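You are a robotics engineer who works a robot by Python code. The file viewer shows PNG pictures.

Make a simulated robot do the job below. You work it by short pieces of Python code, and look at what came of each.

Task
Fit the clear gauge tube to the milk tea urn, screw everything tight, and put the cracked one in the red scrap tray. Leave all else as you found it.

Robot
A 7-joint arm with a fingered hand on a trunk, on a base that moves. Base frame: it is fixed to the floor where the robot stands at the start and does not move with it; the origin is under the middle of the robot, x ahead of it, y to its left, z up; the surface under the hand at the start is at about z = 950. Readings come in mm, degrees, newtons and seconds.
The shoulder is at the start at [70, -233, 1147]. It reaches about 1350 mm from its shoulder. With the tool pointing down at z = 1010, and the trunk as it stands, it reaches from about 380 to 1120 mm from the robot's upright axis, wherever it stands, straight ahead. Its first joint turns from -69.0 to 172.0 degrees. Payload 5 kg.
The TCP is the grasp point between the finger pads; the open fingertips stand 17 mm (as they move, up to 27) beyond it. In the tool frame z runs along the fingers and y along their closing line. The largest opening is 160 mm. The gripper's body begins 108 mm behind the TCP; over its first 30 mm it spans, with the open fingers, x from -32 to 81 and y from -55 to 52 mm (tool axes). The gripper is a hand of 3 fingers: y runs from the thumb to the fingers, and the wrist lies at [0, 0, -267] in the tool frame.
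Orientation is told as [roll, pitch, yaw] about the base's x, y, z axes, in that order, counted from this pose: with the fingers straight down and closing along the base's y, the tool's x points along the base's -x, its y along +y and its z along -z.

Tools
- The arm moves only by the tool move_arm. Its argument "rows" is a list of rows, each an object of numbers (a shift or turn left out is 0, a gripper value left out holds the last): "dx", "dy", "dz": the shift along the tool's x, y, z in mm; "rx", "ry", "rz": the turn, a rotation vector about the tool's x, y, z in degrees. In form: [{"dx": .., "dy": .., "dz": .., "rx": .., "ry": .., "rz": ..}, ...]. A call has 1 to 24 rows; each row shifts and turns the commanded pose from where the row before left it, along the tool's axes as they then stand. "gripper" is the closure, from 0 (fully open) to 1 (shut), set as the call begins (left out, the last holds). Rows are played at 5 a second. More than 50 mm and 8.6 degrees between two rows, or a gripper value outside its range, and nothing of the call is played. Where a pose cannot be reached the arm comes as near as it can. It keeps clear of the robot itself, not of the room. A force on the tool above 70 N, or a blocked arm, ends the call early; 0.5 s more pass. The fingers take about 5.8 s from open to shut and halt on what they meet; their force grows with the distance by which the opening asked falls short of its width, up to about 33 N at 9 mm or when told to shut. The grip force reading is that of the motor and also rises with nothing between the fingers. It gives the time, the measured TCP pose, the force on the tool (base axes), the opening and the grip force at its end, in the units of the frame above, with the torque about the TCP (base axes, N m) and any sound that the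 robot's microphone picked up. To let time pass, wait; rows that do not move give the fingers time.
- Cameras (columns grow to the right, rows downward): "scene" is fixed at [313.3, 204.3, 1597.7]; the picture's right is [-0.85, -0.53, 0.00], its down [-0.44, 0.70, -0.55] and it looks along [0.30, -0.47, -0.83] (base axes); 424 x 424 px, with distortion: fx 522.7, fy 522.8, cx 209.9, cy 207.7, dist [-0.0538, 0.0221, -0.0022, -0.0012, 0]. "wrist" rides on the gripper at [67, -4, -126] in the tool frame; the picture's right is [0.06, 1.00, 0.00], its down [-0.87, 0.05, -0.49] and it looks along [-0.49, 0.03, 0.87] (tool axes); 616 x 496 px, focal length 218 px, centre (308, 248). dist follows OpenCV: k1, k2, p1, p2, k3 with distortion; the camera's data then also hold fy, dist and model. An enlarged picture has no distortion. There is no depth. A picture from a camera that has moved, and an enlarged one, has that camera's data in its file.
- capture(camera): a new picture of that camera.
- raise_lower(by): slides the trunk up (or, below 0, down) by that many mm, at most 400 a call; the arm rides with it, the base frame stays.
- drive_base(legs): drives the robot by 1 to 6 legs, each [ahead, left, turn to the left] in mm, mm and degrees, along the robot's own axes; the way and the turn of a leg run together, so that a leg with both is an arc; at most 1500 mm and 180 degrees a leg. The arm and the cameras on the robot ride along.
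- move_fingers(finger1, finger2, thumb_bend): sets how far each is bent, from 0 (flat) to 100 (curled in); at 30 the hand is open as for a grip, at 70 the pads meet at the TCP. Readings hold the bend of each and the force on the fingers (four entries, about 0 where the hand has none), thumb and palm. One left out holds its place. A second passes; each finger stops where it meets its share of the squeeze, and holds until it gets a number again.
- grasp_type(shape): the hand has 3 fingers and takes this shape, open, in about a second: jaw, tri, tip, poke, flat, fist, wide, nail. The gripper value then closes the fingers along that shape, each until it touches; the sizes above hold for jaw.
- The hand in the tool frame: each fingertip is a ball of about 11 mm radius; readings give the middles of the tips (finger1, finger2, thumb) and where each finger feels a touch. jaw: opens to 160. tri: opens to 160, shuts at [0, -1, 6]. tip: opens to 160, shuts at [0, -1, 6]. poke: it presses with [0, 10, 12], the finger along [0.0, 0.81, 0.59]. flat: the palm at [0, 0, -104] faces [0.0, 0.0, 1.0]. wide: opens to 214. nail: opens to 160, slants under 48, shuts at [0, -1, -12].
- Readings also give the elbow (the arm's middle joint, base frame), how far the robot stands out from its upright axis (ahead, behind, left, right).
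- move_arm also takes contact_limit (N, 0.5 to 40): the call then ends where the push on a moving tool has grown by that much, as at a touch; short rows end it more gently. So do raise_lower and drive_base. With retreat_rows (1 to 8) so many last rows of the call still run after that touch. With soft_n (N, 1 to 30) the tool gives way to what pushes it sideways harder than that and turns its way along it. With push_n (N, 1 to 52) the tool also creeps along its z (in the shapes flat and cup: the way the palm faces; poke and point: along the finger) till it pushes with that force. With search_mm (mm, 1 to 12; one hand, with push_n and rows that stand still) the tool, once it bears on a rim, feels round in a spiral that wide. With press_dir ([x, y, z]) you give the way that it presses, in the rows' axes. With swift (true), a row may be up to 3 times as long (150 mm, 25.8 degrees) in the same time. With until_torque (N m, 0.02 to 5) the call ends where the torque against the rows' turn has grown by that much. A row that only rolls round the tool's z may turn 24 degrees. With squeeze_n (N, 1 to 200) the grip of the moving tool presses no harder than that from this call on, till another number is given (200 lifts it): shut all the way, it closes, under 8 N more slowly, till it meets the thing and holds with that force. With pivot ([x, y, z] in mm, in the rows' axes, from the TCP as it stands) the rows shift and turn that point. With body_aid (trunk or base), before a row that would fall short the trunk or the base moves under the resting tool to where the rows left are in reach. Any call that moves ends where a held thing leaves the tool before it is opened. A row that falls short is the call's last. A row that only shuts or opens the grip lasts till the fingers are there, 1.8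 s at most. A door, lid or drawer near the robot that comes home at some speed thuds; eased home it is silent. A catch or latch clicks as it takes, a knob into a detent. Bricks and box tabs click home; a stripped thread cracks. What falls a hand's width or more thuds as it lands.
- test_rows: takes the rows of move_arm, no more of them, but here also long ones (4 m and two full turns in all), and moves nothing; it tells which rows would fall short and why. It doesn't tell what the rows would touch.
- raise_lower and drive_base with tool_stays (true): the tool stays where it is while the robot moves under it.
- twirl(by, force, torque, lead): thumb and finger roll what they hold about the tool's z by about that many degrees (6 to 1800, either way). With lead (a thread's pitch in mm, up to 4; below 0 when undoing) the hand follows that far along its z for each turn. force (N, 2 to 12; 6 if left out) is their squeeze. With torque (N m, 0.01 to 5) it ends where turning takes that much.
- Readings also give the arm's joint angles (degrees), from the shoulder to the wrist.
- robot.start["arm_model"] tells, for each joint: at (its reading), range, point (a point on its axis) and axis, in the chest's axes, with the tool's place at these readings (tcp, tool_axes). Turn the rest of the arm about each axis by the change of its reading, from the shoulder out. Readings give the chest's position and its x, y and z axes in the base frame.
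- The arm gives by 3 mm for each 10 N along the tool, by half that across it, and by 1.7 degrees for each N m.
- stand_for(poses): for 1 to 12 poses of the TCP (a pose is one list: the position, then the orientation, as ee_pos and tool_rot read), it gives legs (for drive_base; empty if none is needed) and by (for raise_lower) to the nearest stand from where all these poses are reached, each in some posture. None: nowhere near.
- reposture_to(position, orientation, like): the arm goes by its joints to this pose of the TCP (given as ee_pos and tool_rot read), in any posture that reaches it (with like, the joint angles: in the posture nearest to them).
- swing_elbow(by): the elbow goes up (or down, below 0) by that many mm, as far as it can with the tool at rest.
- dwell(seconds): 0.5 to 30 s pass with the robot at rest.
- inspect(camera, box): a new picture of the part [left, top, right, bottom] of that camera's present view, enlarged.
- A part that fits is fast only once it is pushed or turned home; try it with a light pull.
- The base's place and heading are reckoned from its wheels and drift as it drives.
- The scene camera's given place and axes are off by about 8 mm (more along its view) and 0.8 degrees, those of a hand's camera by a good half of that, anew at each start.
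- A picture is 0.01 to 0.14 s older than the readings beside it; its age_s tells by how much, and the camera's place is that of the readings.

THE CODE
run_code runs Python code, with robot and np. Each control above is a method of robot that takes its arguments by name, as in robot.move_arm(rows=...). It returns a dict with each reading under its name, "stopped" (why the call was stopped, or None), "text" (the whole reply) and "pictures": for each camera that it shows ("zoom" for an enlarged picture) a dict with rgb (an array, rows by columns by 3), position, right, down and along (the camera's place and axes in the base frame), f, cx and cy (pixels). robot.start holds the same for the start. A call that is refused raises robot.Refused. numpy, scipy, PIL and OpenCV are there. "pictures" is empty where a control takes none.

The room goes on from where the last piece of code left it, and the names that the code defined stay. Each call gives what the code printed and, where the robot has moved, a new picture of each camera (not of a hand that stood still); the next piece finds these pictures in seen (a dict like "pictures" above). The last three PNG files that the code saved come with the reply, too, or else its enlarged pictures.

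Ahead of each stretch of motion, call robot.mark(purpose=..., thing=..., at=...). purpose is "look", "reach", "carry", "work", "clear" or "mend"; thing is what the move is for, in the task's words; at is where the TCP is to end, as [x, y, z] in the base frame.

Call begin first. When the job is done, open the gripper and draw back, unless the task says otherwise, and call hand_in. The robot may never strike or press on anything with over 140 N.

Request:
begin()

```text
The code runs in /workdir/runs/start0.
clock: 0.0
ee_pos: [559.3, -782.6, 1014.6]
tool_rot: [0.0, 0.1, 0.0]
wrist_force: [0.5, -0.2, 0.5]
moment: [0.0, -0.03, -0.02]
gripper_width: 159.8
grip_force: 0.1
shape: jaw
bend: [30.0, 30.0, 30.0]
finger forces: [0.0, 0.0, 0.0, 0.0, 0.0, 0.0]
fingertips: [[14.9, 90.3, 6.8], [-15.2, 90.4, 7.1], [0.2, -92.5, 5.8]]
joint angles: [-4.0, 116.7, 0.8, 94.9, -83.8, 25.9, 7.6]
elbow: [124.4, -734.0, 1397.7]
trunk travel left (down, up): [-537.0, 403.0]
robot x, y, heading: [-1.9, 3.1, 0.1]
stands out: [607.0, 280.0, 280.0, 888.0]
chest position: [3.0, -6.0, 1147.2]
chest axes: [[1.0, 0.0, -0.0024], [0.0, 1.0, 0.0064], [0.0024, -0.0064, 1.0]]
at 0 s; pictures: scene, wrist
```

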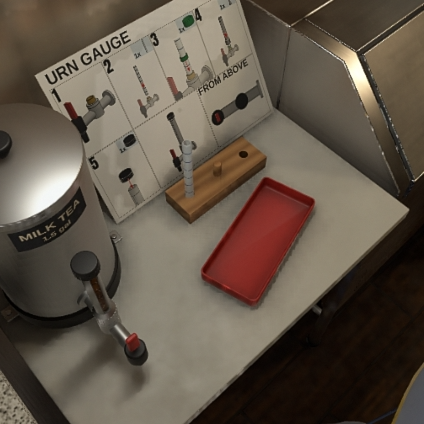

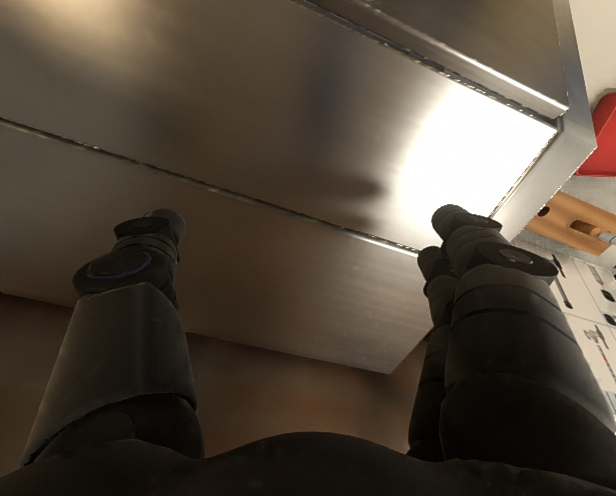

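```python
from PIL import Image
def sv(p,name):
    Image.fromarray(p['rgb']).save(name)
print(robot.start.keys())
print(robot.start['arm_model'])
r=robot.inspect(camera='scene',box=[30,0,280,230]); print(r['text']); z1=r['pictures']['zoom']; sv(z1,'a.png'); print(z1['rgb'].shape)
r=robot.inspect(camera='scene',box=[50,235,190,375]); z2=r['pictures']['zoom']; sv(z2,'b.png')
r=robot.inspect(camera='scene',box=[155,115,275,235]); z3=r['pictures']['zoom']; sv(z3,'c.png')
for k,v in robot.start['pictures']['scene'].items():
    if k!='rgb': print(k,v)
for k,v in z3.items():
    if k!='rgb': print(k,v)
```

```text
dict_keys(['stopped', 'text', 'clock', 'ee_pos', 'tool_rot', 'wrist_force', 'moment', 'gripper_width', 'grip_force', 'shape', 'bend', 'finger forces', 'fingertips', 'joint angles', 'elbow', 'trunk travel left (down, up)', 'robot x, y, heading', 'stands out', 'chest position', 'chest axes', 'pictures', 'arm_model'])
{'at': [-4.05, 116.71, 0.81, 94.93, -83.8, 25.88, 7.57], 'range': [[-66.0, 170.0], [-23.0, 147.0], [-147.0, 147.0], [2.0, 144.0], [-84.0, 84.0], [-115.0, 115.0], [-172.0, 172.0]], 'point': [[67.3, -137.9, 1.6], [67.3, -225.9, 2.2], [72.4, -375.9, 78.7], [122.1, -725.7, 255.1], [547.3, -724.1, 231.9], [553.0, -765.9, 147.7], [553.2, -766.6, 92.7]], 'axis': [[0.0, -1.0, 0.0064], [-0.9977, 0.0005, 0.0682], [0.0307, -0.8904, 0.4542], [0.0469, 0.4552, 0.8892], [0.1163, -0.8866, 0.4477], [0.9914, 0.1311, 0.0022], [0.0038, -0.0122, -0.9999]], 'slides': [False, False, False, False, False, False, False], 'tcp': [554.0, -769.2, -119.0], 'tool_axes': [[-1.0, 0.0006, -0.0038], [0.0006, 0.9999, -0.0122], [0.0038, -0.0122, -0.9999]]}
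1.68 times; it has an f, cx and cy of its own
(424, 424, 3)
position [ 313.3  204.3 1597.7]
right [-0.8461 -0.533   0.    ]
down [-0.4437  0.7044 -0.554 ]
along [ 0.2953 -0.4688 -0.8325]
f 522.7
cx 209.9
cy 207.7
fy 522.8
dist [-0.0538  0.0221 -0.0022 -0.0012  0.    ]
model radial
age_s 0.057
position [ 313.3  204.3 1597.7]
right [-0.8461 -0.533   0.    ]
down [-0.4437  0.7044 -0.554 ]
along [ 0.2953 -0.4688 -0.8325]
f 1844.0
cx 193.8
cy 327.3
age_s 0.057
at 0 s; pictures: a.png, b.png, c.png
```

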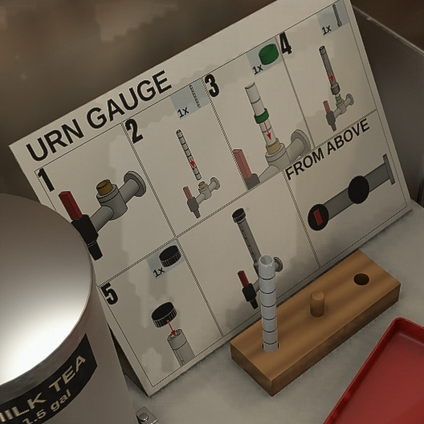

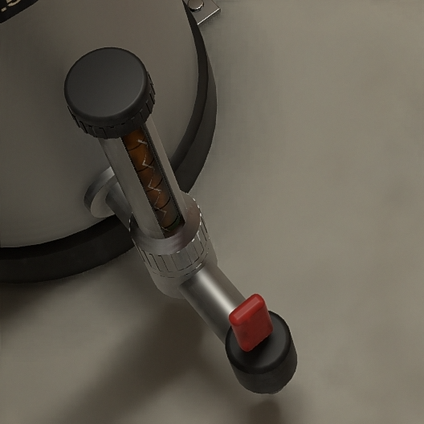

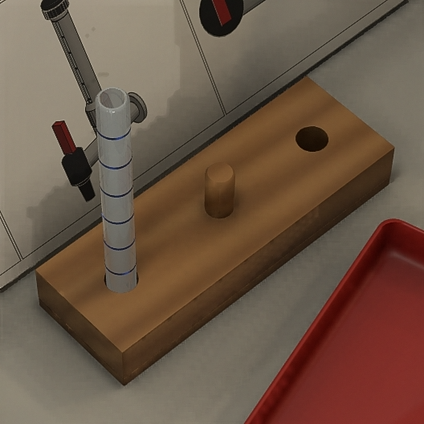

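```python
def zoom(cam,box,name,scale=2):
    r=robot.inspect(camera=cam,box=box); z=r['pictures']['zoom']
    im=Image.fromarray(z['rgb']); 
    if scale!=1: im=im.resize((int(im.width*scale),int(im.height*scale)),Image.LANCZOS)
    im.save(name); return z
zoom('scene',[45,65,135,155],'a.png')
zoom('scene',[100,40,185,125],'b.png')
zoom('scene',[145,10,240,105],'c.png');
```

```text
at 0 s; pictures: a.png, b.png, c.png
```

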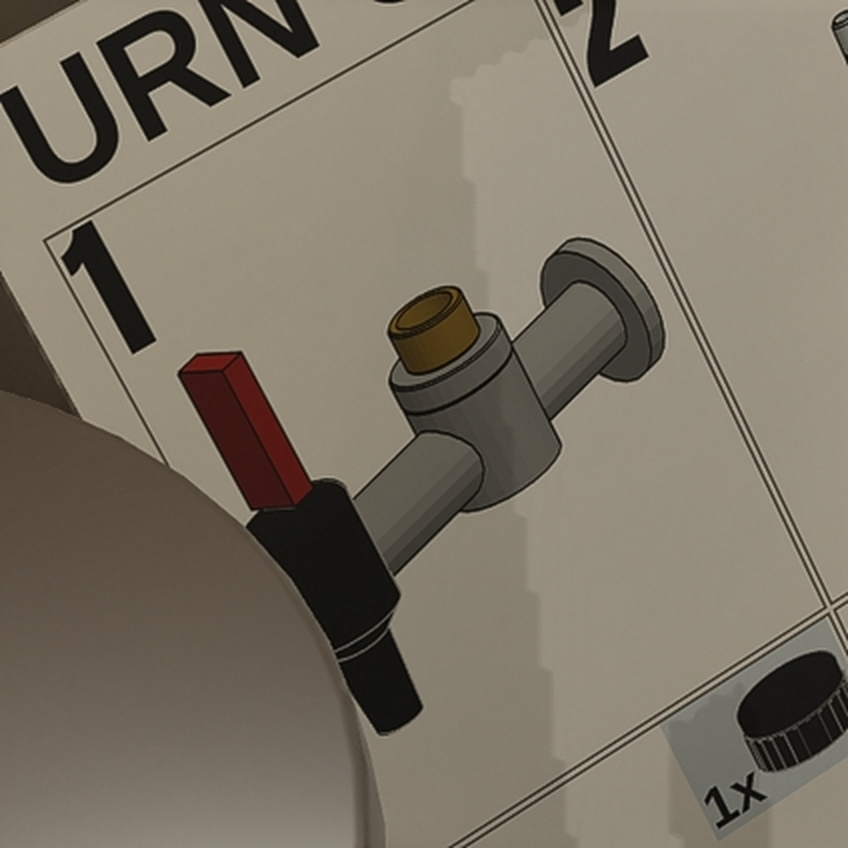

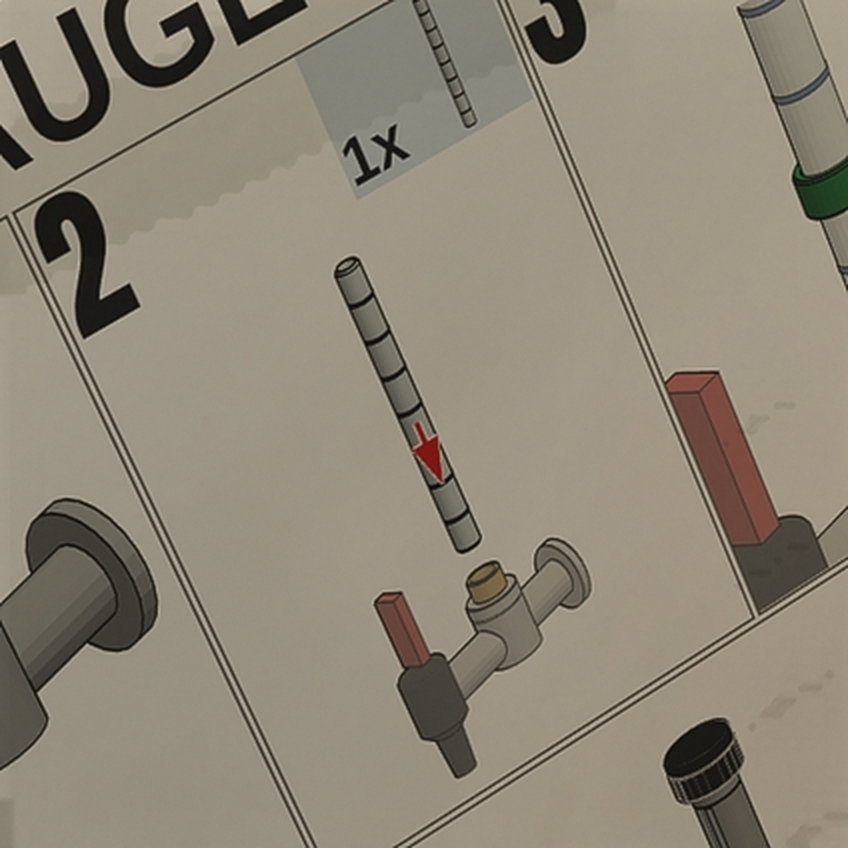

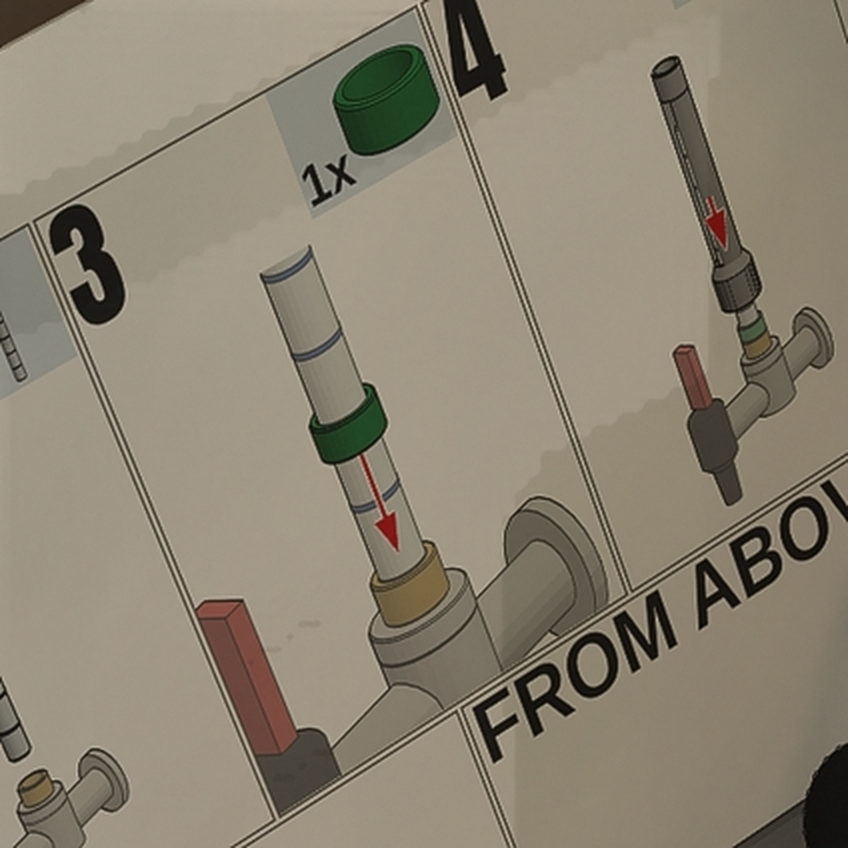

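```python
zoom('scene',[188,0,268,80],'a.png')
zoom('scene',[85,125,175,215],'b.png')
zoom('scene',[140,55,275,190],'c.png');
```

```text
at 0 s; pictures: a.png, b.png, c.png
```

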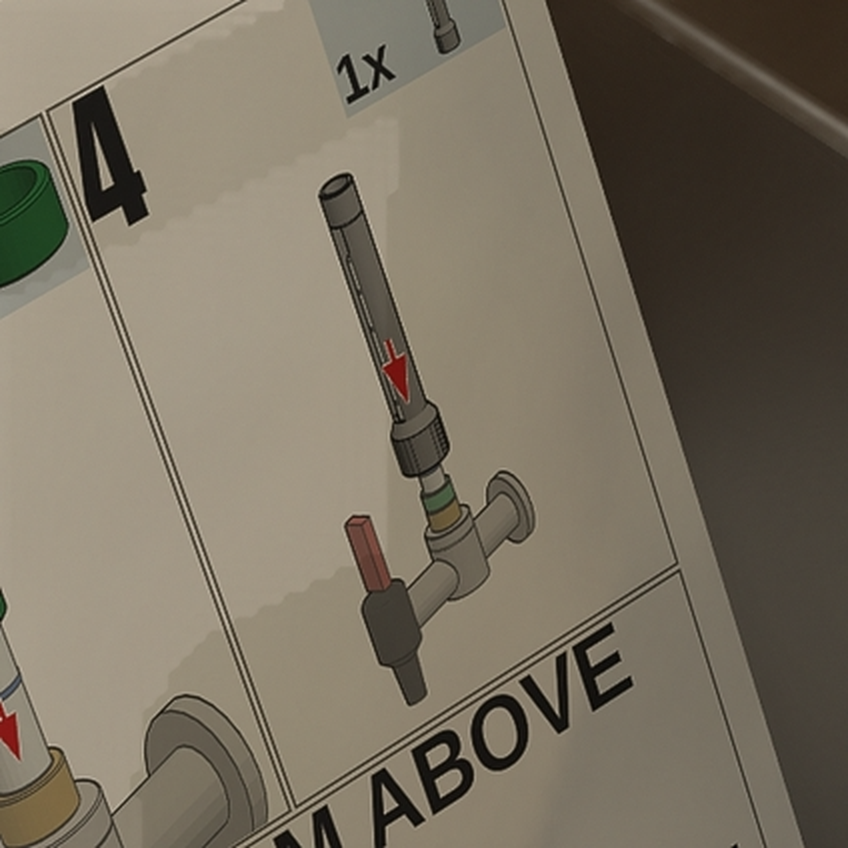

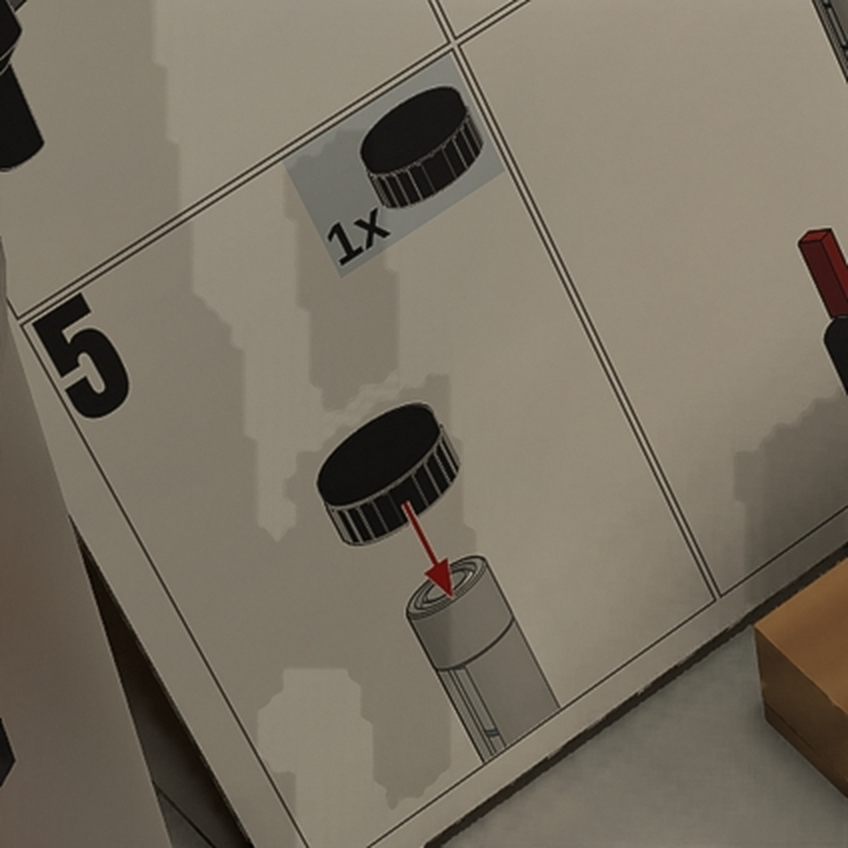

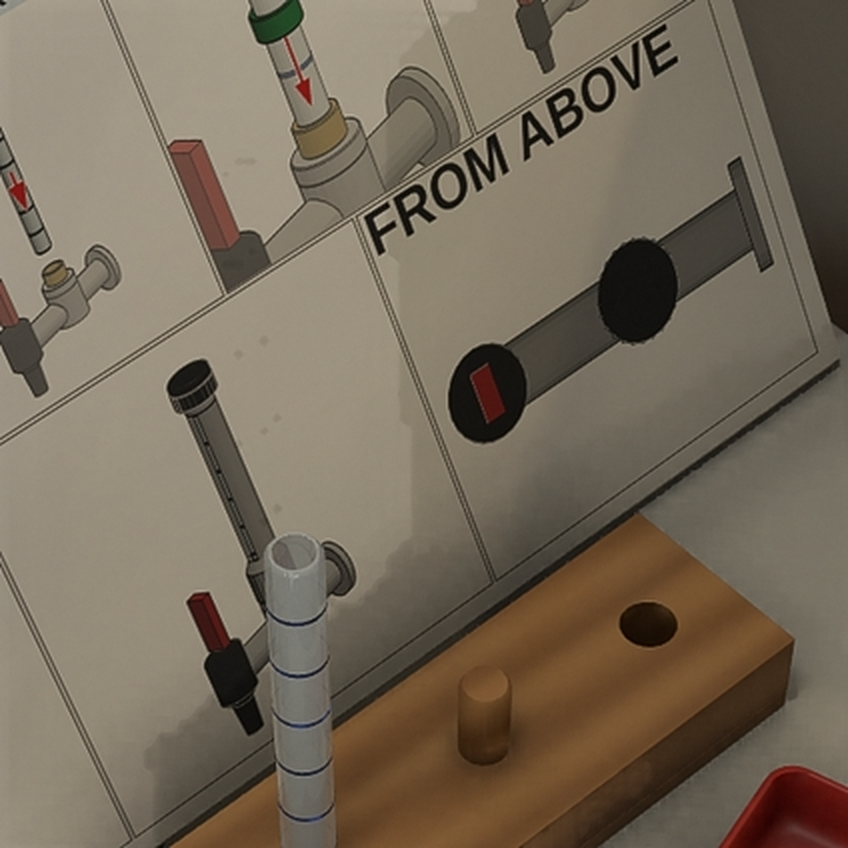

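```python
import cv2
from scipy.spatial.transform import Rotation as Rot
def ray(p,u,v):
    f=p['f']; fy=p.get('fy',f)
    if 'dist' in p and p['dist'] is not None:
        K=np.array([[f,0,p['cx']],[0,fy,p['cy']],[0,0,1.]])
        x,y=cv2.undistortPoints(np.array([[[u,v]]],float),K,np.array(p['dist'],float))[0,0]
    else:
        x=(u-p['cx'])/f; y=(v-p['cy'])/fy
    d=x*np.array(p['right'])+y*np.array(p['down'])+np.array(p['along'])
    return np.array(p['position'],float), d/np.linalg.norm(d)
def proj(p,X):
    X=np.atleast_2d(np.array(X,float))-np.array(p['position'])
    x=X@np.array(p['right']); y=X@np.array(p['down']); z=X@np.array(p['along'])
    x=x/z;y=y/z
    if 'dist' in p and p['dist'] is not None:
        k1,k2,p1,p2,k3=p['dist']; r2=x*x+y*y; c=1+k1*r2+k2*r2*r2+k3*r2**3
        x,y=x*c+2*p1*x*y+p2*(r2+2*x*x), y*c+p1*(r2+2*y*y)+2*p2*x*y
    return np.stack([p['f']*x+p['cx'],p.get('fy',p['f'])*y+p['cy']],1)
def tri(rays):
    A=np.zeros((3,3));b=np.zeros(3)
    for o,d in rays:
        M=np.eye(3)-np.outer(d,d);A+=M;b+=M@o
    X=np.linalg.solve(A,b)
    return X,[float(np.linalg.norm(np.cross(X-o,d))) for o,d in rays]
def onz(p,u,v,z):
    o,d=ray(p,u,v); return o+d*(z-o[2])/d[2]
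S0=robot.start['pictures']['scene']; W0=robot.start['pictures']['wrist']
zw=zoom('wrist',[516,170,616,270],'a.png',1)
print(zw['rgb'].shape,{k:v for k,v in zw.items() if k!='rgb'})
zr=zoom('scene',[200,125,280,205],'b.png',2)
zw2=zoom('wrist',[496,80,616,200],'c.png',1)
```

```text
(496, 616, 3) {'position': array([ 493., -786., 1141.]), 'right': array([-0.063 ,  0.998 ,  0.0014]), 'down': array([0.8695, 0.0542, 0.491 ]), 'along': array([ 0.4899,  0.0322, -0.8712]), 'f': 1079.5, 'cx': -911.7, 'cy': 386.9, 'age_s': 0.037}
at 0 s; pictures: a.png, b.png, c.png
```

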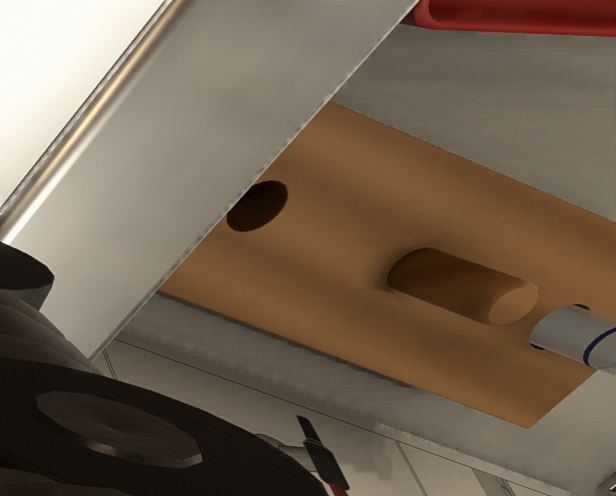

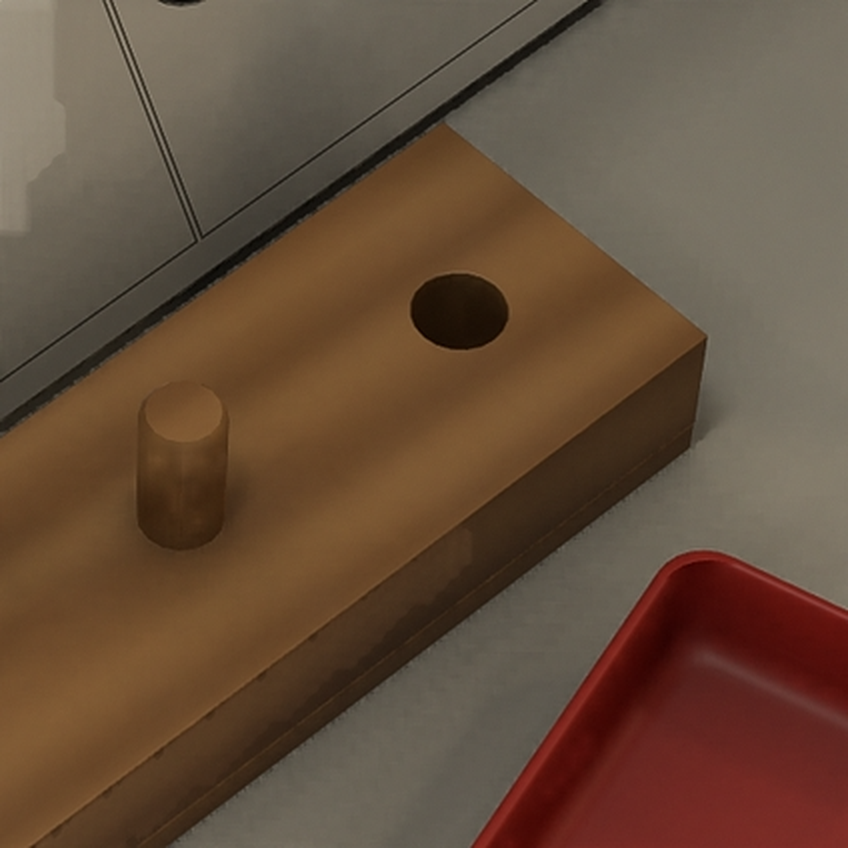

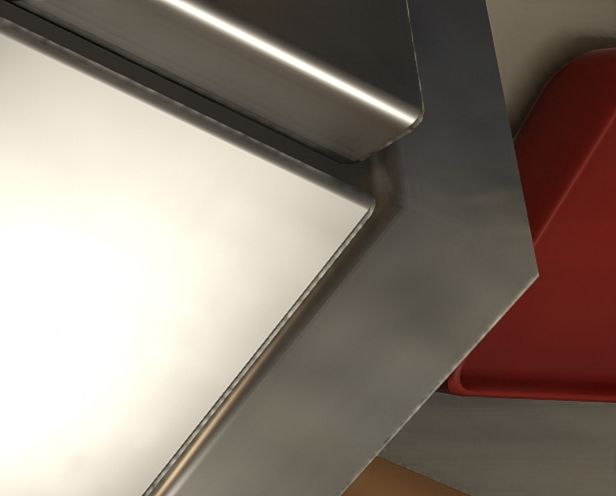

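```python
np.set_printoptions(precision=1,suppress=True)
hole,e=tri([ray(zw,257,206),ray(zr,459/2,311/2)]);print('hole',hole,e)
pegt,e=tri([ray(zw,513,303),ray(zr,184/2,411/2)]);print('pegtop',pegt,e)
c,e=tri([ray(zw,529,428),ray(z3,36,270)]);print('corner',c,e)
c,e=tri([ray(zw,561,327),ray(z3,121,279)]);print('tube base',c,e)
zt=hole[2]
for n,(u,v) in dict(c1=(36,270),c2=(124,350),c3=(394,147),c4=(308,77),tb=(121,279),pegb=(219,206),hole=(311.5,139)).items(): print(n,onz(z3,u,v,zt))
def zat(p,u,v,xy):
    o,d=ray(p,u,v); t=np.dot(np.array(xy[:2])-o[:2],d[:2])/np.dot(d[:2],d[:2]); return o+t*d
print('tube top',zat(z3,112,99,onz(z3,121,279,zt)))
print('counter',zat(z3,125,385,onz(z3,124,350,zt)),zat(z3,391,181,onz(z3,394,147,zt)))
zg=zoom('scene',[62,243,142,343],'a.png',2)
zg2=zoom('scene',[88,300,163,375],'b.png',2)
zg3=zoom('scene',[0,90,240,380],'c.png',2)
```

```text
hole [ 600.1 -386.2  798.8] [7.6208238723113055, 7.620823872311198]
pegtop [ 618.4 -318.2  828.4] [8.004284858045269, 8.004284858045272]
corner [ 678.7 -230.1  798.2] [7.8637089155016815, 7.863708915501664]
tube base [ 637.4 -249.7  798.3] [7.83945814184607, 7.839458141845683]
c1 [ 687.1 -231.8  798.8]
c2 [ 619.7 -214.5  798.8]
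c3 [ 566.6 -407.   798.8]
c4 [ 633.1 -425.9  798.8]
tb [ 645.7 -251.   798.8]
pegb [ 627.3 -320.   798.8]
hole [ 608.4 -387.5  798.8]
tube top [ 645.2 -251.4  943.8]
counter [ 620.1 -214.1  764.7] [ 565.7 -407.4  768.5]
at 0 s; pictures: a.png, b.png, c.png
```

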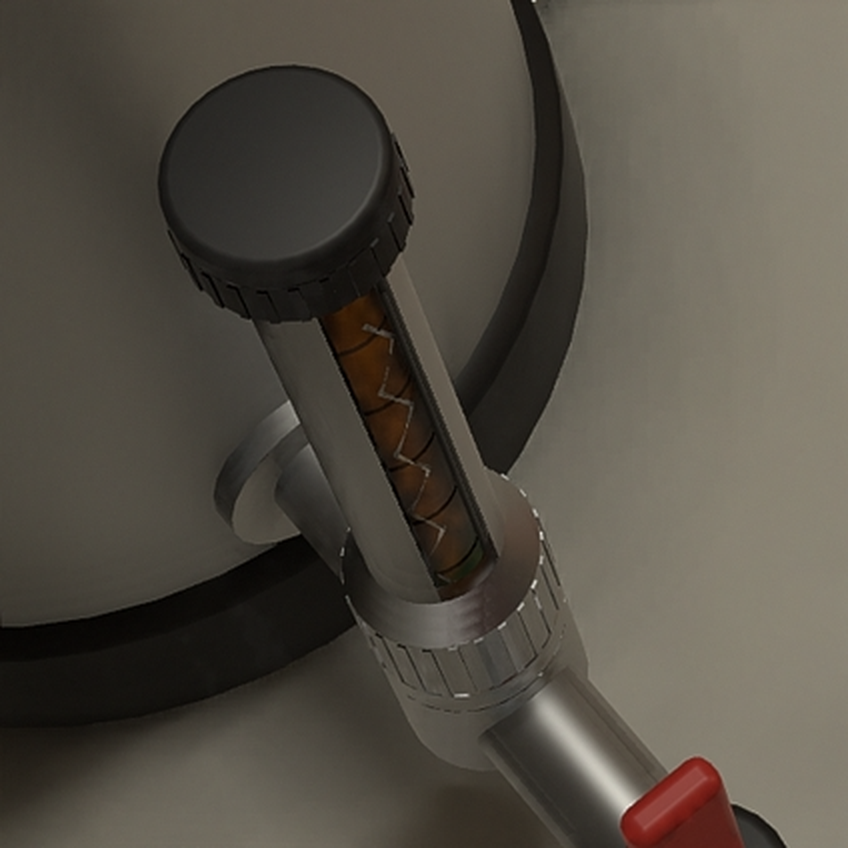

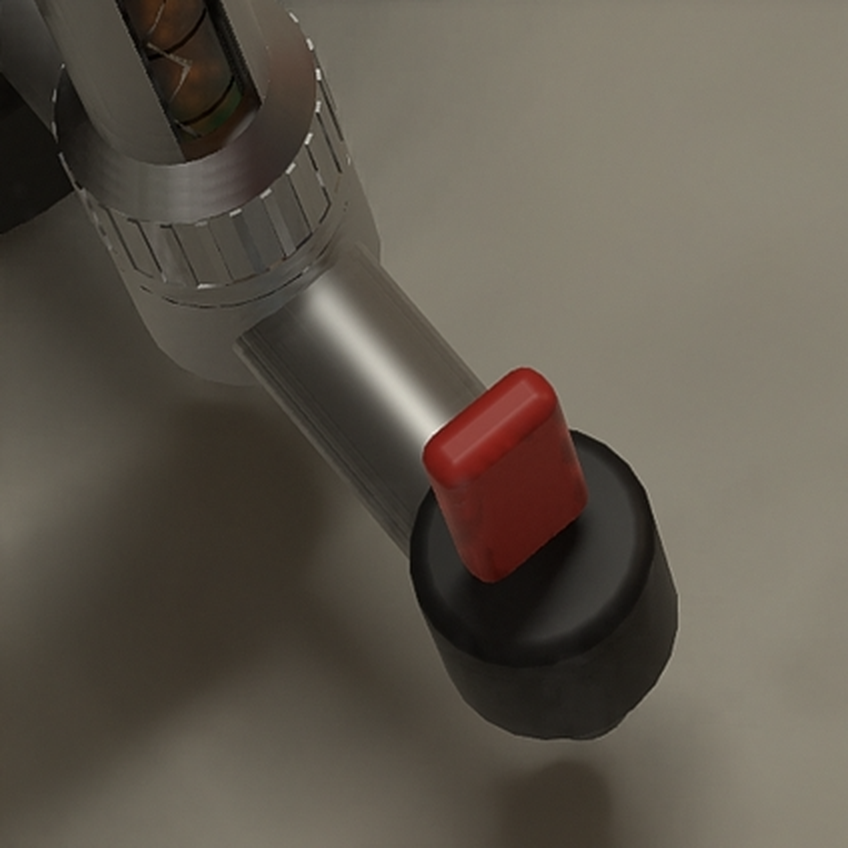

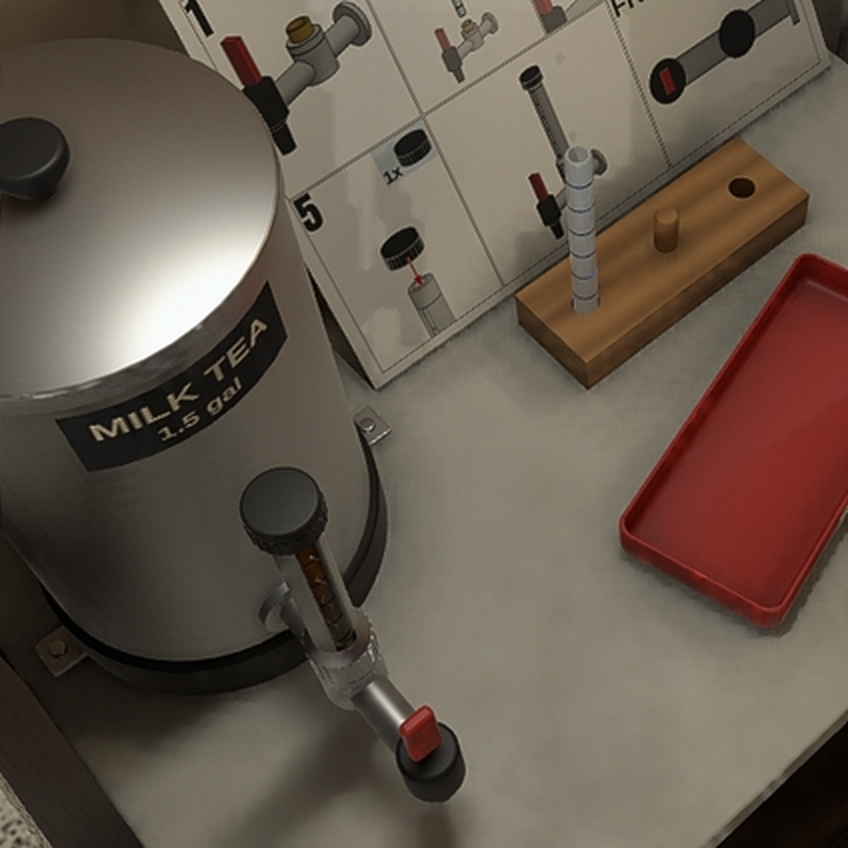

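```python
t1=onz(zg3,59/2,650/2,770);t2=onz(zg3,368/2,425/2,770);print(t1,t2,(t1+t2)/2,np.linalg.norm(t1-t2))
uc=(t1+t2)/2; n=np.array([-(t1-t2)[1],(t1-t2)[0]]);n/=np.linalg.norm(n);print(n*100)
for z in range(960,1100,20):
    X=onz(zg,276/2,167/2,z); d=np.dot(X-zg['position'],zg['along'])
    print(z,X,np.cross(n,(X-uc)[:2]),np.dot(n,(X-uc)[:2]),'capdia',236/2/zg['f']*d)
print('knob',zat(zg3,18/2,150/2,uc))
for nme,(u,v) in dict(a=(201,275),b=(257,306),c=(316,200),d=(266,176)).items(): print('tray',onz(S0,u,v,785))
for nme,(u,v) in dict(a=(409,211),b=(186,423),c=(275,108),d=(117,223),e=(72,423)).items(): print('counter',onz(S0,u,v,766))
for z in (950,1000,1050): print('cardtop',onz(S0,35,75,z),'urn rim',onz(S0,60,185,z+80))
print('ice',onz(S0,292,26,950),onz(S0,345,50,950))
```

```text
[779.8 100.5 770. ] [ 721.8 -114.6  770. ] [750.8  -7.  770. ] 222.7859556411446
[-96.6  26. ]
960 [637.2  14.2 960. ] 9.137267117608808 115.2930902509168 capdia 38.549664542962375
980 [627.   20.1 980. ] 6.023940212994098 126.65206408413823 capdia 37.340642603399495
1000 [ 616.8   26.1 1000. ] 2.910613308379414 138.01103791735963 capdia 36.13162066383662
1020 [ 606.7   32.1 1020. ] -0.20271359623532703 149.37001175058109 capdia 34.92259872427374
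1040 [ 596.5   38.  1040. ] -3.3160405008500504 160.7289855838024 capdia 33.71357678471086
1060 [ 586.4   44.  1060. ] -6.42936740546476 172.08795941702368 capdia 32.504554845147986
1080 [ 576.2   49.9 1080. ] -9.542694310079504 183.4469332502451 capdia 31.2955329055851
knob [ 751.4   -5.9 1122.6]
tray [ 540.3 -127.4  785. ]
tray [ 430.4 -128.8  785. ]
tray [ 441. -375.  785.]
tray [ 548.6 -374.3  785. ]
counter [ 280.6 -461.   766. ]
counter [430.1  86.3 766. ]
counter [ 627.3 -562.4  766. ]
counter [ 737.4 -141.9  766. ]
counter [575.8 179.2 766. ]
cardtop [ 963.2 -235.3  950. ] urn rim [ 705.1  -38.7 1030. ]
cardtop [ 913.  -201.4 1000. ] urn rim [ 670.6  -17.3 1080. ]
cardtop [ 862.9 -167.4 1050. ] urn rim [ 636.1    4.1 1130. ]
ice [ 634.1 -606.   950. ] [ 517.6 -596.6  950. ]
at 0 s; pictures: none, as the robot has not moved
```

```python
R0=np.diag([-1.,1,-1])
def Rof(rpy): return Rot.from_euler('xyz',rpy,degrees=True).as_matrix()@R0
def rpyof(R): return Rot.from_matrix(R@R0).as_euler('xyz',degrees=True)
last=dict(robot.start)
LOG=[]
def upd(r,show=True):
    global last
    if 'ee_pos' in r: last=r
    LOG.append(r)
    if show:
        print({k:r.get(k) for k in ['stopped','clock','ee_pos','tool_rot','wrist_force','moment','gripper_width','grip_force','fingertips','finger forces','joint angles']})
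        extra=[l for l in r['text'].split('\n') if l.split(':')[0] not in ('clock','ee_pos','tool_rot','wrist_force','moment','gripper_width','grip_force','shape','bend','finger forces','fingertips','joint angles','elbow','trunk travel left (down, up)','robot x, y, heading','stands out','chest position','chest axes')]
        print('  |',' | '.join(extra))
    return r
def cur(): return np.array(last['ee_pos'],float),Rof(last['tool_rot'])
from scipy.spatial.transform import Slerp
def rows_from(poses,p,R):
    rows=[]
    for q,Q in poses:
        d=R.T@(q-p); rv=Rot.from_matrix(R.T@Q).as_rotvec(degrees=True)
        rows.append(dict(dx=float(d[0]),dy=float(d[1]),dz=float(d[2]),rx=float(rv[0]),ry=float(rv[1]),rz=float(rv[2])))
        p,R=q,Q
    return rows
def plan(wps,step=40,astep=7,start=None,ease=True):
    p,R=start if start is not None else cur()
    P=[p];Q=[R]
    for w in wps:
        P.append(np.array(w[0],float)); o=w[1]
        Q.append(Q[-1] if o is None else (np.array(o) if np.ndim(o)==2 else Rof(o)))
    L=[max(np.linalg.norm(P[i+1]-P[i])/step,np.degrees(Rot.from_matrix(Q[i].T@Q[i+1]).magnitude())/astep,1e-6) for i in range(len(P)-1)]
    s=np.r_[0,np.cumsum(L)]
    n=max(1,int(np.ceil(s[-1]+(1 if ease and s[-1]>1 else 0))))
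    w=np.ones(n)
    if ease and n>2: w[0]=w[-1]=0.5
    t=np.minimum(np.cumsum(w)/w.sum()*s[-1],s[-1])
    sl=Slerp(s,Rot.from_matrix(np.array(Q))); P=np.array(P)
    poses=[(np.array([np.interp(x,s,P[:,k]) for k in range(3)]),sl(x).as_matrix()) for x in t]
    return rows_from(poses,p,R),poses
def go(wps,step=40,astep=7,start=None,show=True,**kw):
    rows,_=plan(wps,step,astep,start)
    assert len(rows)<=24,len(rows)
    return upd(robot.move_arm(rows=rows,**kw),show)
def test(wps,start=None):
    p,R=start if start is not None else cur()
    poses=[];Q=R
    for w in wps:
        Q=Q if w[1] is None else (np.array(w[1]) if np.ndim(w[1])==2 else Rof(w[1])); poses.append((np.array(w[0],float),Q))
    r=robot.test_rows(rows=rows_from(poses,p,R)); print(r['text']); return r
Y=[0,0,-15]
test([((560,-700,1070),[0,0,-3]),((570,-330,1060),Y),((607,32,1080),Y),((607,32,1010),Y),((607,32,1010),[0,0,15]),((607,32,1010),[0,0,-45]),((607,32,1190),Y),((590,-90,1190),Y),((590,-90,780),Y),((625,-320,1100),Y),((625,-320,940),Y)])
def Rtilt(az,tilt,flip=False):
    # hand comes from azimuth az (deg, direction from target to hand), tilt from vertical; camera on the upper side unless flip
    h=np.array([np.cos(np.radians(az)),np.sin(np.radians(az)),0]); t=np.radians(tilt)
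    z=-h*np.sin(t)-np.array([0,0,1.])*np.cos(t)
    x=-h*np.cos(t)+np.array([0,0,1.])*np.sin(t)
    if flip: x=-x
    return np.stack([x,np.cross(z,x),z],1)
for fl in (False,True):
    print(rpyof(Rtilt(215,45,fl)))
    print(robot.stand_for(poses=[[607,32,865]+list(map(float,rpyof(Rtilt(215,45,fl)))),[607,32,1040]+list(map(float,rpyof(Rtilt(215,45,fl))))])['text'])
print(robot.stand_for(poses=[[607,32,1010,0,0,-15],[607,32,1190,0,0,-15],[590,-90,780,0,0,-15],[625,-320,940,0,0,-15]])['text'])
```

```text
would fall short: row 3, 4, 5, 6, 7, 8, 9 (row 3: joint 2, 5 at its end (1 is at the shoulder); short by 128.0 mm and 0.0 degrees; another posture of the arm reaches the last pose; with body_aid the robot looks for a place from which the rows are in reach)
fingertips at the last pose, as now bent (base frame): [[633.0, -228.0, 935.0], [662.0, -236.0, 935.0], [600.0, -407.0, 937.0]]
[   0.   45. -145.]
legs: []
by: 0.0
[  0. -45.  35.]
legs: []
by: 0.0
legs: []
by: 0.0
at 0 s; pictures: scene, wrist
```

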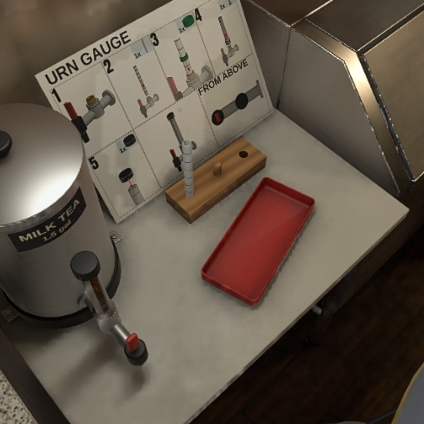

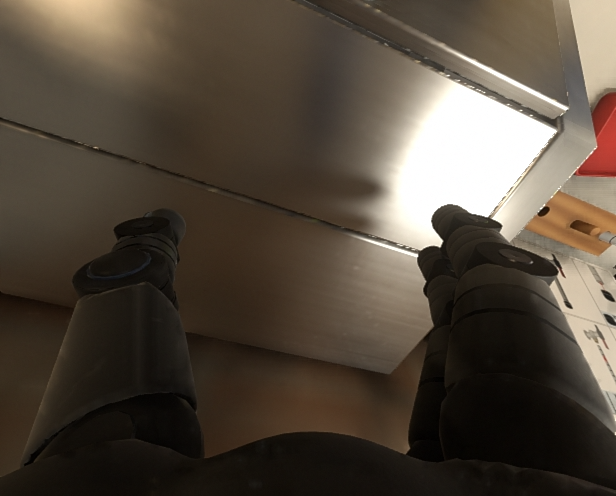

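```python
AM=robot.start['arm_model']
q_at=np.array(AM['at']);rng=np.array(AM['range']);PT=np.array(AM['point']);AX=np.array(AM['axis']);AX/=np.linalg.norm(AX,axis=1)[:,None]
TA=np.array(AM['tool_axes']).T; TC=np.array(AM['tcp'])
def rodr(a,t):
    K=np.array([[0,-a[2],a[1]],[a[2],0,-a[0]],[-a[1],a[0],0]]);return np.eye(3)+np.sin(t)*K+(1-np.cos(t))*K@K
def fk(q,cp=None,cR=None,full=False):
    cp=np.array(last['chest position']) if cp is None else np.array(cp,float); cR=np.array(last['chest axes']).T if cR is None else cR
    R=cR.copy();t=cp.copy();pts=[];axs=[]
    for i in range(7):
        pts.append(R@PT[i]+t);axs.append(R@AX[i])
        Ri=rodr(AX[i],np.radians(q[i]-q_at[i])); t=t+R@(PT[i]-Ri@PT[i]); R=R@Ri
    if full: return R@TC+t,R@TA,np.array(pts),np.array(axs)
    return R@TC+t,R@TA
print(fk(q_at)[0],rpyof(fk(q_at)[1]))
def ik(p,Rt,q0,cp=None,cR=None,it=80):
    q=np.array(q0,float)
    for k in range(it):
        x,R,pts,axs=fk(q,cp,cR,True)
        e=np.r_[(np.array(p)-x)/300,Rot.from_matrix(Rt@R.T).as_rotvec()]
        J=np.vstack([np.cross(axs,x-pts).T/300,axs.T])
        Ji=J.T@np.linalg.inv(J@J.T+1e-4*np.eye(6))
        g=(np.exp(-(q-rng[:,0])/15)-np.exp(-(rng[:,1]-q)/15))*(0.5 if k<it-10 else 0)
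        dq=Ji@e+(np.eye(7)-Ji@J)@g
        dq*=min(1,0.3/max(1e-9,np.abs(dq).max()))
        q=np.clip(q+np.degrees(dq),rng[:,0],rng[:,1])
    return q,np.linalg.norm(e)*300,min((q-rng[:,0]).min(),(rng[:,1]-q).min())
rs=np.random.RandomState(0)
def sols(p,Rt,cp=None,cR=None,n=25):
    out=[]
    for i in range(n):
        q,e,m=ik(p,Rt,rs.uniform(rng[:,0],rng[:,1]),cp,cR)
        if e<1 and not any(np.abs(q-o[0]).max()<20 for o in out): out.append((q,m))
    return sorted(out,key=lambda o:-o[1])
for dz in (0,200,400):
    cp=np.array([3,-6,1147+dz])
    print('trunk',dz)
    for p,R in [((607,32,1010),Rof(Y)),((607,32,1190),Rof(Y)),((590,-90,780),Rof(Y)),((607,32,865),Rtilt(215,45))]:
        print(' ',p)
        for q,m in sols(p,R,cp)[:3]: print('    ',q,round(m),fk(q,cp,None,True)[2][3])
```

```text
[ 556.7 -774.4 1021.9] [-0.3 -0.1 -0. ]
trunk 0
  (607, 32, 1010)
     [ 134.1   16.8 -116.   117.3  -59.9   32.1  114.4] 24 [ 474.6 -361.8 1516.9]
  (607, 32, 1190)
     [ 148.4   15.8 -116.5  108.2  -63.9   50.4  105.9] 20 [ 372.6 -352.6 1606.7]
  (590, -90, 780)
     [ 113.7   28.1 -121.6  125.9  -62.1    5.7  108.4] 18 [ 545.8 -468.1 1334.3]
  (607, 32, 865)
     [ 108.3   31.  -112.6  142.1  -53.4  -42.8 -113.6] 2 [ 548.8 -491.5 1290.3]
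     [  20.7    9.8  -40.   142.1   40.9 -110.7   66.6] 2 [ 294.6 -303.2  636.3]
trunk 200
  (607, 32, 1010)
     [ 115.9   15.  -118.9  118.7  -59.4   12.1  115.5] 25 [ 573.8 -345.7 1571.8]
  (607, 32, 1190)
     [ 132.5   16.7 -116.3  117.9  -59.7   30.   114.9] 24 [ 485.5 -360.7 1705. ]
  (590, -90, 780)
     [  91.5   27.8 -120.9  116.5  -62.   -11.7  100.4] 22 [ 582.5 -465.  1341.7]
  (607, 32, 865)
     [  79.9   37.1 -114.9  132.2  -25.4  -58.2 -155.7] 12 [ 528.7 -543.4 1249.3]
     [ -7.4 -19.  -20.6 131.4  61.6 -85.7   3.3] 4 [ 37.4 -36.9 820.6]
trunk 400
  (607, 32, 1010)
     [  95.2   14.3 -120.3  110.9  -61.    -5.2  108.9] 23 [ 622.  -338.7 1578.8]
  (607, 32, 1190)
     [ 113.9   14.9 -119.2  118.3  -59.6   10.2  115.2] 24 [ 581.6 -344.2 1754.2]
  (590, -90, 780)
     [  68.9   27.6 -113.9   99.2  -59.   -23.5   84. ] 25 [ 544.1 -461.6 1348.7]
     [   0.3    4.3  -22.7  102.    21.3 -101.4  -73.1] 14 [ 108.2 -259.8  986.7]
  (607, 32, 865)
     [  1.1  26.8 -42.3 115.1 -11.9 -51.9 120.9] 29 [ 108.1 -462.7 1035.7]
     [  79.3   21.1 -146.4  114.9   20.2  -54.4 -172. ] 0 [ 586.4 -414.8 1417.7]
at 0 s; pictures: none, as the robot has not moved
```

```python
G=np.array([607.3,31.7])
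def circ(c,r,z,n=60):
    a=np.linspace(0,2*np.pi,n);return np.stack([c[0]+r*np.cos(a),c[1]+r*np.sin(a),np.full(n,z)],1)
def overlay(p,curves,name,scale=2):
    im=cv2.resize(p['rgb'],None,fx=scale,fy=scale,interpolation=cv2.INTER_CUBIC).copy()
    cols=[(0,255,0),(255,255,0),(0,255,255),(255,0,255),(255,128,0),(128,128,255)]
    for i,c in enumerate(curves):
        uv=(proj(p,c)+0.5)*scale-0.5
        if len(uv)==1: cv2.circle(im,tuple(int(x) for x in uv[0]),3,cols[i%6],-1)
        else: cv2.polylines(im,[(uv*16).astype(np.int32)],False,cols[i%6],1,cv2.LINE_AA,4)
    Image.fromarray(im).save(name)
for nme,(u,v) in dict(conebase=(442,556),nutbot=(462,603),bodybot=(490,677)).items(): print(nme,zat(zg,u/2,v/2,G))
for d in (55,60,65,70,75):
    T=G+n*d; print(d,T,zat(zg2,490/2,420/2,T),zat(zg2,533/2,545/2,T))
overlay(zg3,[circ(uc,95,1085),circ(uc,95,800),circ(uc,100,766),circ(G,17.5,1019)],'a.png')
cp=np.array([3,-6,1147+250.])
qs=np.array(last['joint angles'])
qt,e,m=ik((540,-260,1090),Rof(Y),[116,15,-119,119,-59,12,115],cp);print(qt,e,m)
for t in np.linspace(0,1,11):
    x,R,pts,_=fk(qs+(qt-qs)*t,cp,None,True);print(x,rpyof(R),pts[3])
for az in (205,225,245):
  for tilt in (35,45,60,80):
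    for fl in (False,True):
      o=[]
      for z in (865,1040):
        q,e,m=ik((607,32,z),Rtilt(az,tilt,fl),[85,30,-119,130,-40,-40,30 if fl else 160],cp); o.append((q,round(e),round(m)))
      print(az,tilt,fl,o)
```

```text
conebase [607.4  31.9 872. ]
nutbot [607.5  32.  850.4]
bodybot [607.8  32.5 815.1]
55 [554.2  46. ] [551.6  42.2 857.3] [551.8  42.5 807.6]
60 [549.4  47.3] [547.7  44.9 869.5] [547.9  45.1 820.6]
65 [544.5  48.6] [543.8  47.5 881.6] [544.   47.8 833.5]
70 [539.7  49.9] [539.9  50.2 893.7] [540.1  50.4 846.5]
75 [534.9  51.2] [536.   52.8 905.9] [536.1  53.1 859.4]
[ 123.4   49.7 -125.   135.7  -69.4    8.7   96.1] 3.707236418347946e-13 8.275217528929744
[ 556.8 -774.6 1272.1] [-0.3 -0.1 -0.1] [ 125.5 -733.4 1647.1]
[ 516.  -770.7 1204.3] [ 5.4 -0.4 -9.4] [  78.6 -762.2 1585.9]
[ 503.6 -729.4 1133.4] [ 11.5   1.1 -15.6] [  60.4 -782.  1516.3]
[ 514.3 -658.1 1074.7] [ 17.1   3.6 -18.7] [  71.4 -792.4 1449.3]
[ 537.2 -567.2 1037.1] [ 21.3   6.2 -19. ] [ 108.5 -793.4 1395.3]
[ 560.  -469.3 1022.2] [ 23.5   8.2 -17.4] [ 164.9 -785.6 1362.6]
[ 573.5 -377.5 1024.8] [ 23.4   9.3 -14.9] [ 231.7 -769.6 1356.8]
[ 574.6 -303.6 1037.2] [ 20.7   9.1 -12.7] [ 298.6 -746.1 1379.9]
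[ 565.6 -256.7 1052.6] [ 15.5   7.8 -11.6] [ 355.3 -716.1 1430.4]
[ 552.5 -242.  1069.2] [  8.3   4.8 -12.3] [ 393.1 -680.6 1503.6]
[ 540. -260. 1090.] [ -0.   0. -15.] [ 405.  -640.5 1591.9]
205 35 False [(array([ 34.4,  24.4, -55.8, 124.8, -84. , -69.3, 172. ]), 243, 0), (array([  95.2,   25.1, -103.2,  136.4,  -75.5,  -39.6,  172. ]), 481, 0)]
205 35 True [(array([  79.1,   27.4, -111.1,  126.6,  -56.7,  -55.7,   61.1]), 0, 17), (array([ 108.9,   20. , -119.2,  136.7,  -59.1,  -38.2,   85.3]), 0, 7)]
205 45 False [(array([  1.5,  20.6, -38.4, 128.9,  -6.5, -73.7, 118.6]), 0, 15), (array([  94.5,   24.5, -108. ,  139.5,  -74.1,  -54.5,  172. ]), 498, 0)]
205 45 True [(array([ 48.7,  39. , -86.6, 128.7, -27.6, -70.3,   8. ]), 0, 15), (array([ 105.9,   19.3, -121.3,  139.6,  -60.2,  -53.8,   88.1]), 0, 4)]
205 60 False [(array([ 12.8,  34.8, -66.5, 127.6,  33.7, -53.5, 108. ]), 0, 16), (array([ 121.8,  -13.2, -147. ,  144. ,   22.6,  -92.6,  172. ]), 384, 0)]
205 60 True [(array([ 16.1,  35.9, -70.7, 127.6,  36.1, -53.9, -70.5]), 0, 16), (array([  93.2,   26.9, -119.1,  141.3,  -48.1,  -78.4,   66.4]), 0, 3)]
205 80 False [(array([  0.3,  32. , -59. , 121.4,  35.2, -22.3, 101.3]), 0, 23), (array([  2.6,  28.2, -52.9, 138. ,  34.7, -41.9,  91.3]), 0, 6)]
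205 80 True [(array([  1.3,  32.5, -60.4, 121.3,  36.4, -22.5, -78.3]), 0, 23), (array([  2.8,  28.3, -53.3, 138. ,  35.1, -41.9, -88.6]), 0, 6)]
225 35 False [(array([ 24.6,  25.9, -40.4, 124. , -83.2, -55.4, 172. ]), 70, 0), (array([ 79.4,  36.7, -85.5, 135.1, -70.3, -34.1, 172. ]), 274, 0)]
225 35 True [(array([ 67.6,  38.8, -97.6, 125.9, -44.9, -45.1,  18.6]), 0, 18), (array([  98.3,   34.6, -108.7,  135.5,  -51.9,  -32.3,   46.3]), 0, 9)]
225 45 False [(array([ 12.8,  29. , -35.4, 126.5, -55.7, -54.3, 156.2]), 0, 16), (array([ 64.4,  41.3, -74.1, 137.9, -64.3, -44.3, 172. ]), 201, 0)]
225 45 True [(array([ 50.1,  44.9, -85.4, 127.3, -26.7, -48.7,  -8.2]), 0, 17), (array([  85.8,   41.8, -100.7,  138.1,  -45.4,  -43.2,   32.1]), 0, 6)]
225 60 False [(array([ 21.7,  45.6, -64.7, 126.4,  -3.5, -39. , 135.7]), 0, 18), (array([ 32. ,  44.2, -51.5, 139.3, -38. , -49.7, 168. ]), 0, 4)]
225 60 True [(array([ 35. ,  48.3, -81.7, 126.4,   5.4, -39. , -40.2]), 0, 18), (array([ 56.4,  51. , -83.2, 139.4, -17.5, -49.2,  -9.8]), 0, 5)]
225 80 False [(array([ 17.3,  46.1, -71.4, 120. ,  20.7, -14.1, 122. ]), 0, 24), (array([ 30.3,  51.3, -73.6, 136. ,  17.7, -31. , 129.8]), 0, 8)]
225 80 True [(array([ 21.4,  46.9, -77. , 119.9,  24. , -14.5, -56.8]), 0, 24), (array([ 33. ,  51.7, -77.1, 136. ,  19.7, -31.1, -49.9]), 0, 8)]
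245 35 False [(array([ 42.4,  38.9, -62.4, 121.5, -62.8, -33.5, 169.2]), 0, 3), (array([ 69.6,  41. , -73.2, 131.1, -68.1, -21.3, 172. ]), 118, 0)]
245 35 True [(array([ 67.3,  42.2, -95.4, 122.5, -42. , -28.4,  -4.2]), 0, 22), (array([  92.2,   41.6, -102.1,  131.7,  -47.5,  -18.5,   17.1]), 0, 12)]
245 45 False [(array([ 32.1,  42.1, -55.7, 122.3, -49.6, -30.6, 154.5]), 0, 17), (array([ 55.1,  44.6, -61.3, 132.8, -61.4, -24.8, 172. ]), 54, 0)]
245 45 True [(array([ 55.6,  47.4, -87.3, 123. , -30.9, -27.1, -18.9]), 0, 21), (array([ 79.9,  48.4, -93.5, 133.3, -40.4, -22.6,   5.1]), 0, 11)]
245 60 False [(array([ 29.7,  48.9, -64. , 121.1, -22.6, -18.1, 140.3]), 0, 23), (array([ 39.5,  50. , -54.6, 133.3, -40.2, -22.6, 162. ]), 0, 10)]
245 60 True [(array([ 43.7,  51.5, -82.9, 121.3, -12.1, -17.2, -35.8]), 0, 23), (array([ 61.6,  55.1, -83.5, 133.5, -23.2, -21.5, -15.4]), 0, 10)]
245 80 False [(array([ 25.3,  50.1, -70.3, 114.7,   0.3,   3.3, 130.3]), 0, 29), (array([ 36.4,  56.1, -69. , 129.8,  -4.4,  -8. , 143.2]), 0, 14)]
245 80 True [(array([ 33.2,  51.4, -81.4, 114.7,   7.1,   3.2, -47.1]), 0, 29), (array([ 45.5,  57.4, -80.8, 129.8,   1.9,  -7.9, -35.5]), 0, 14)]
at 0 s; pictures: a.png
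```

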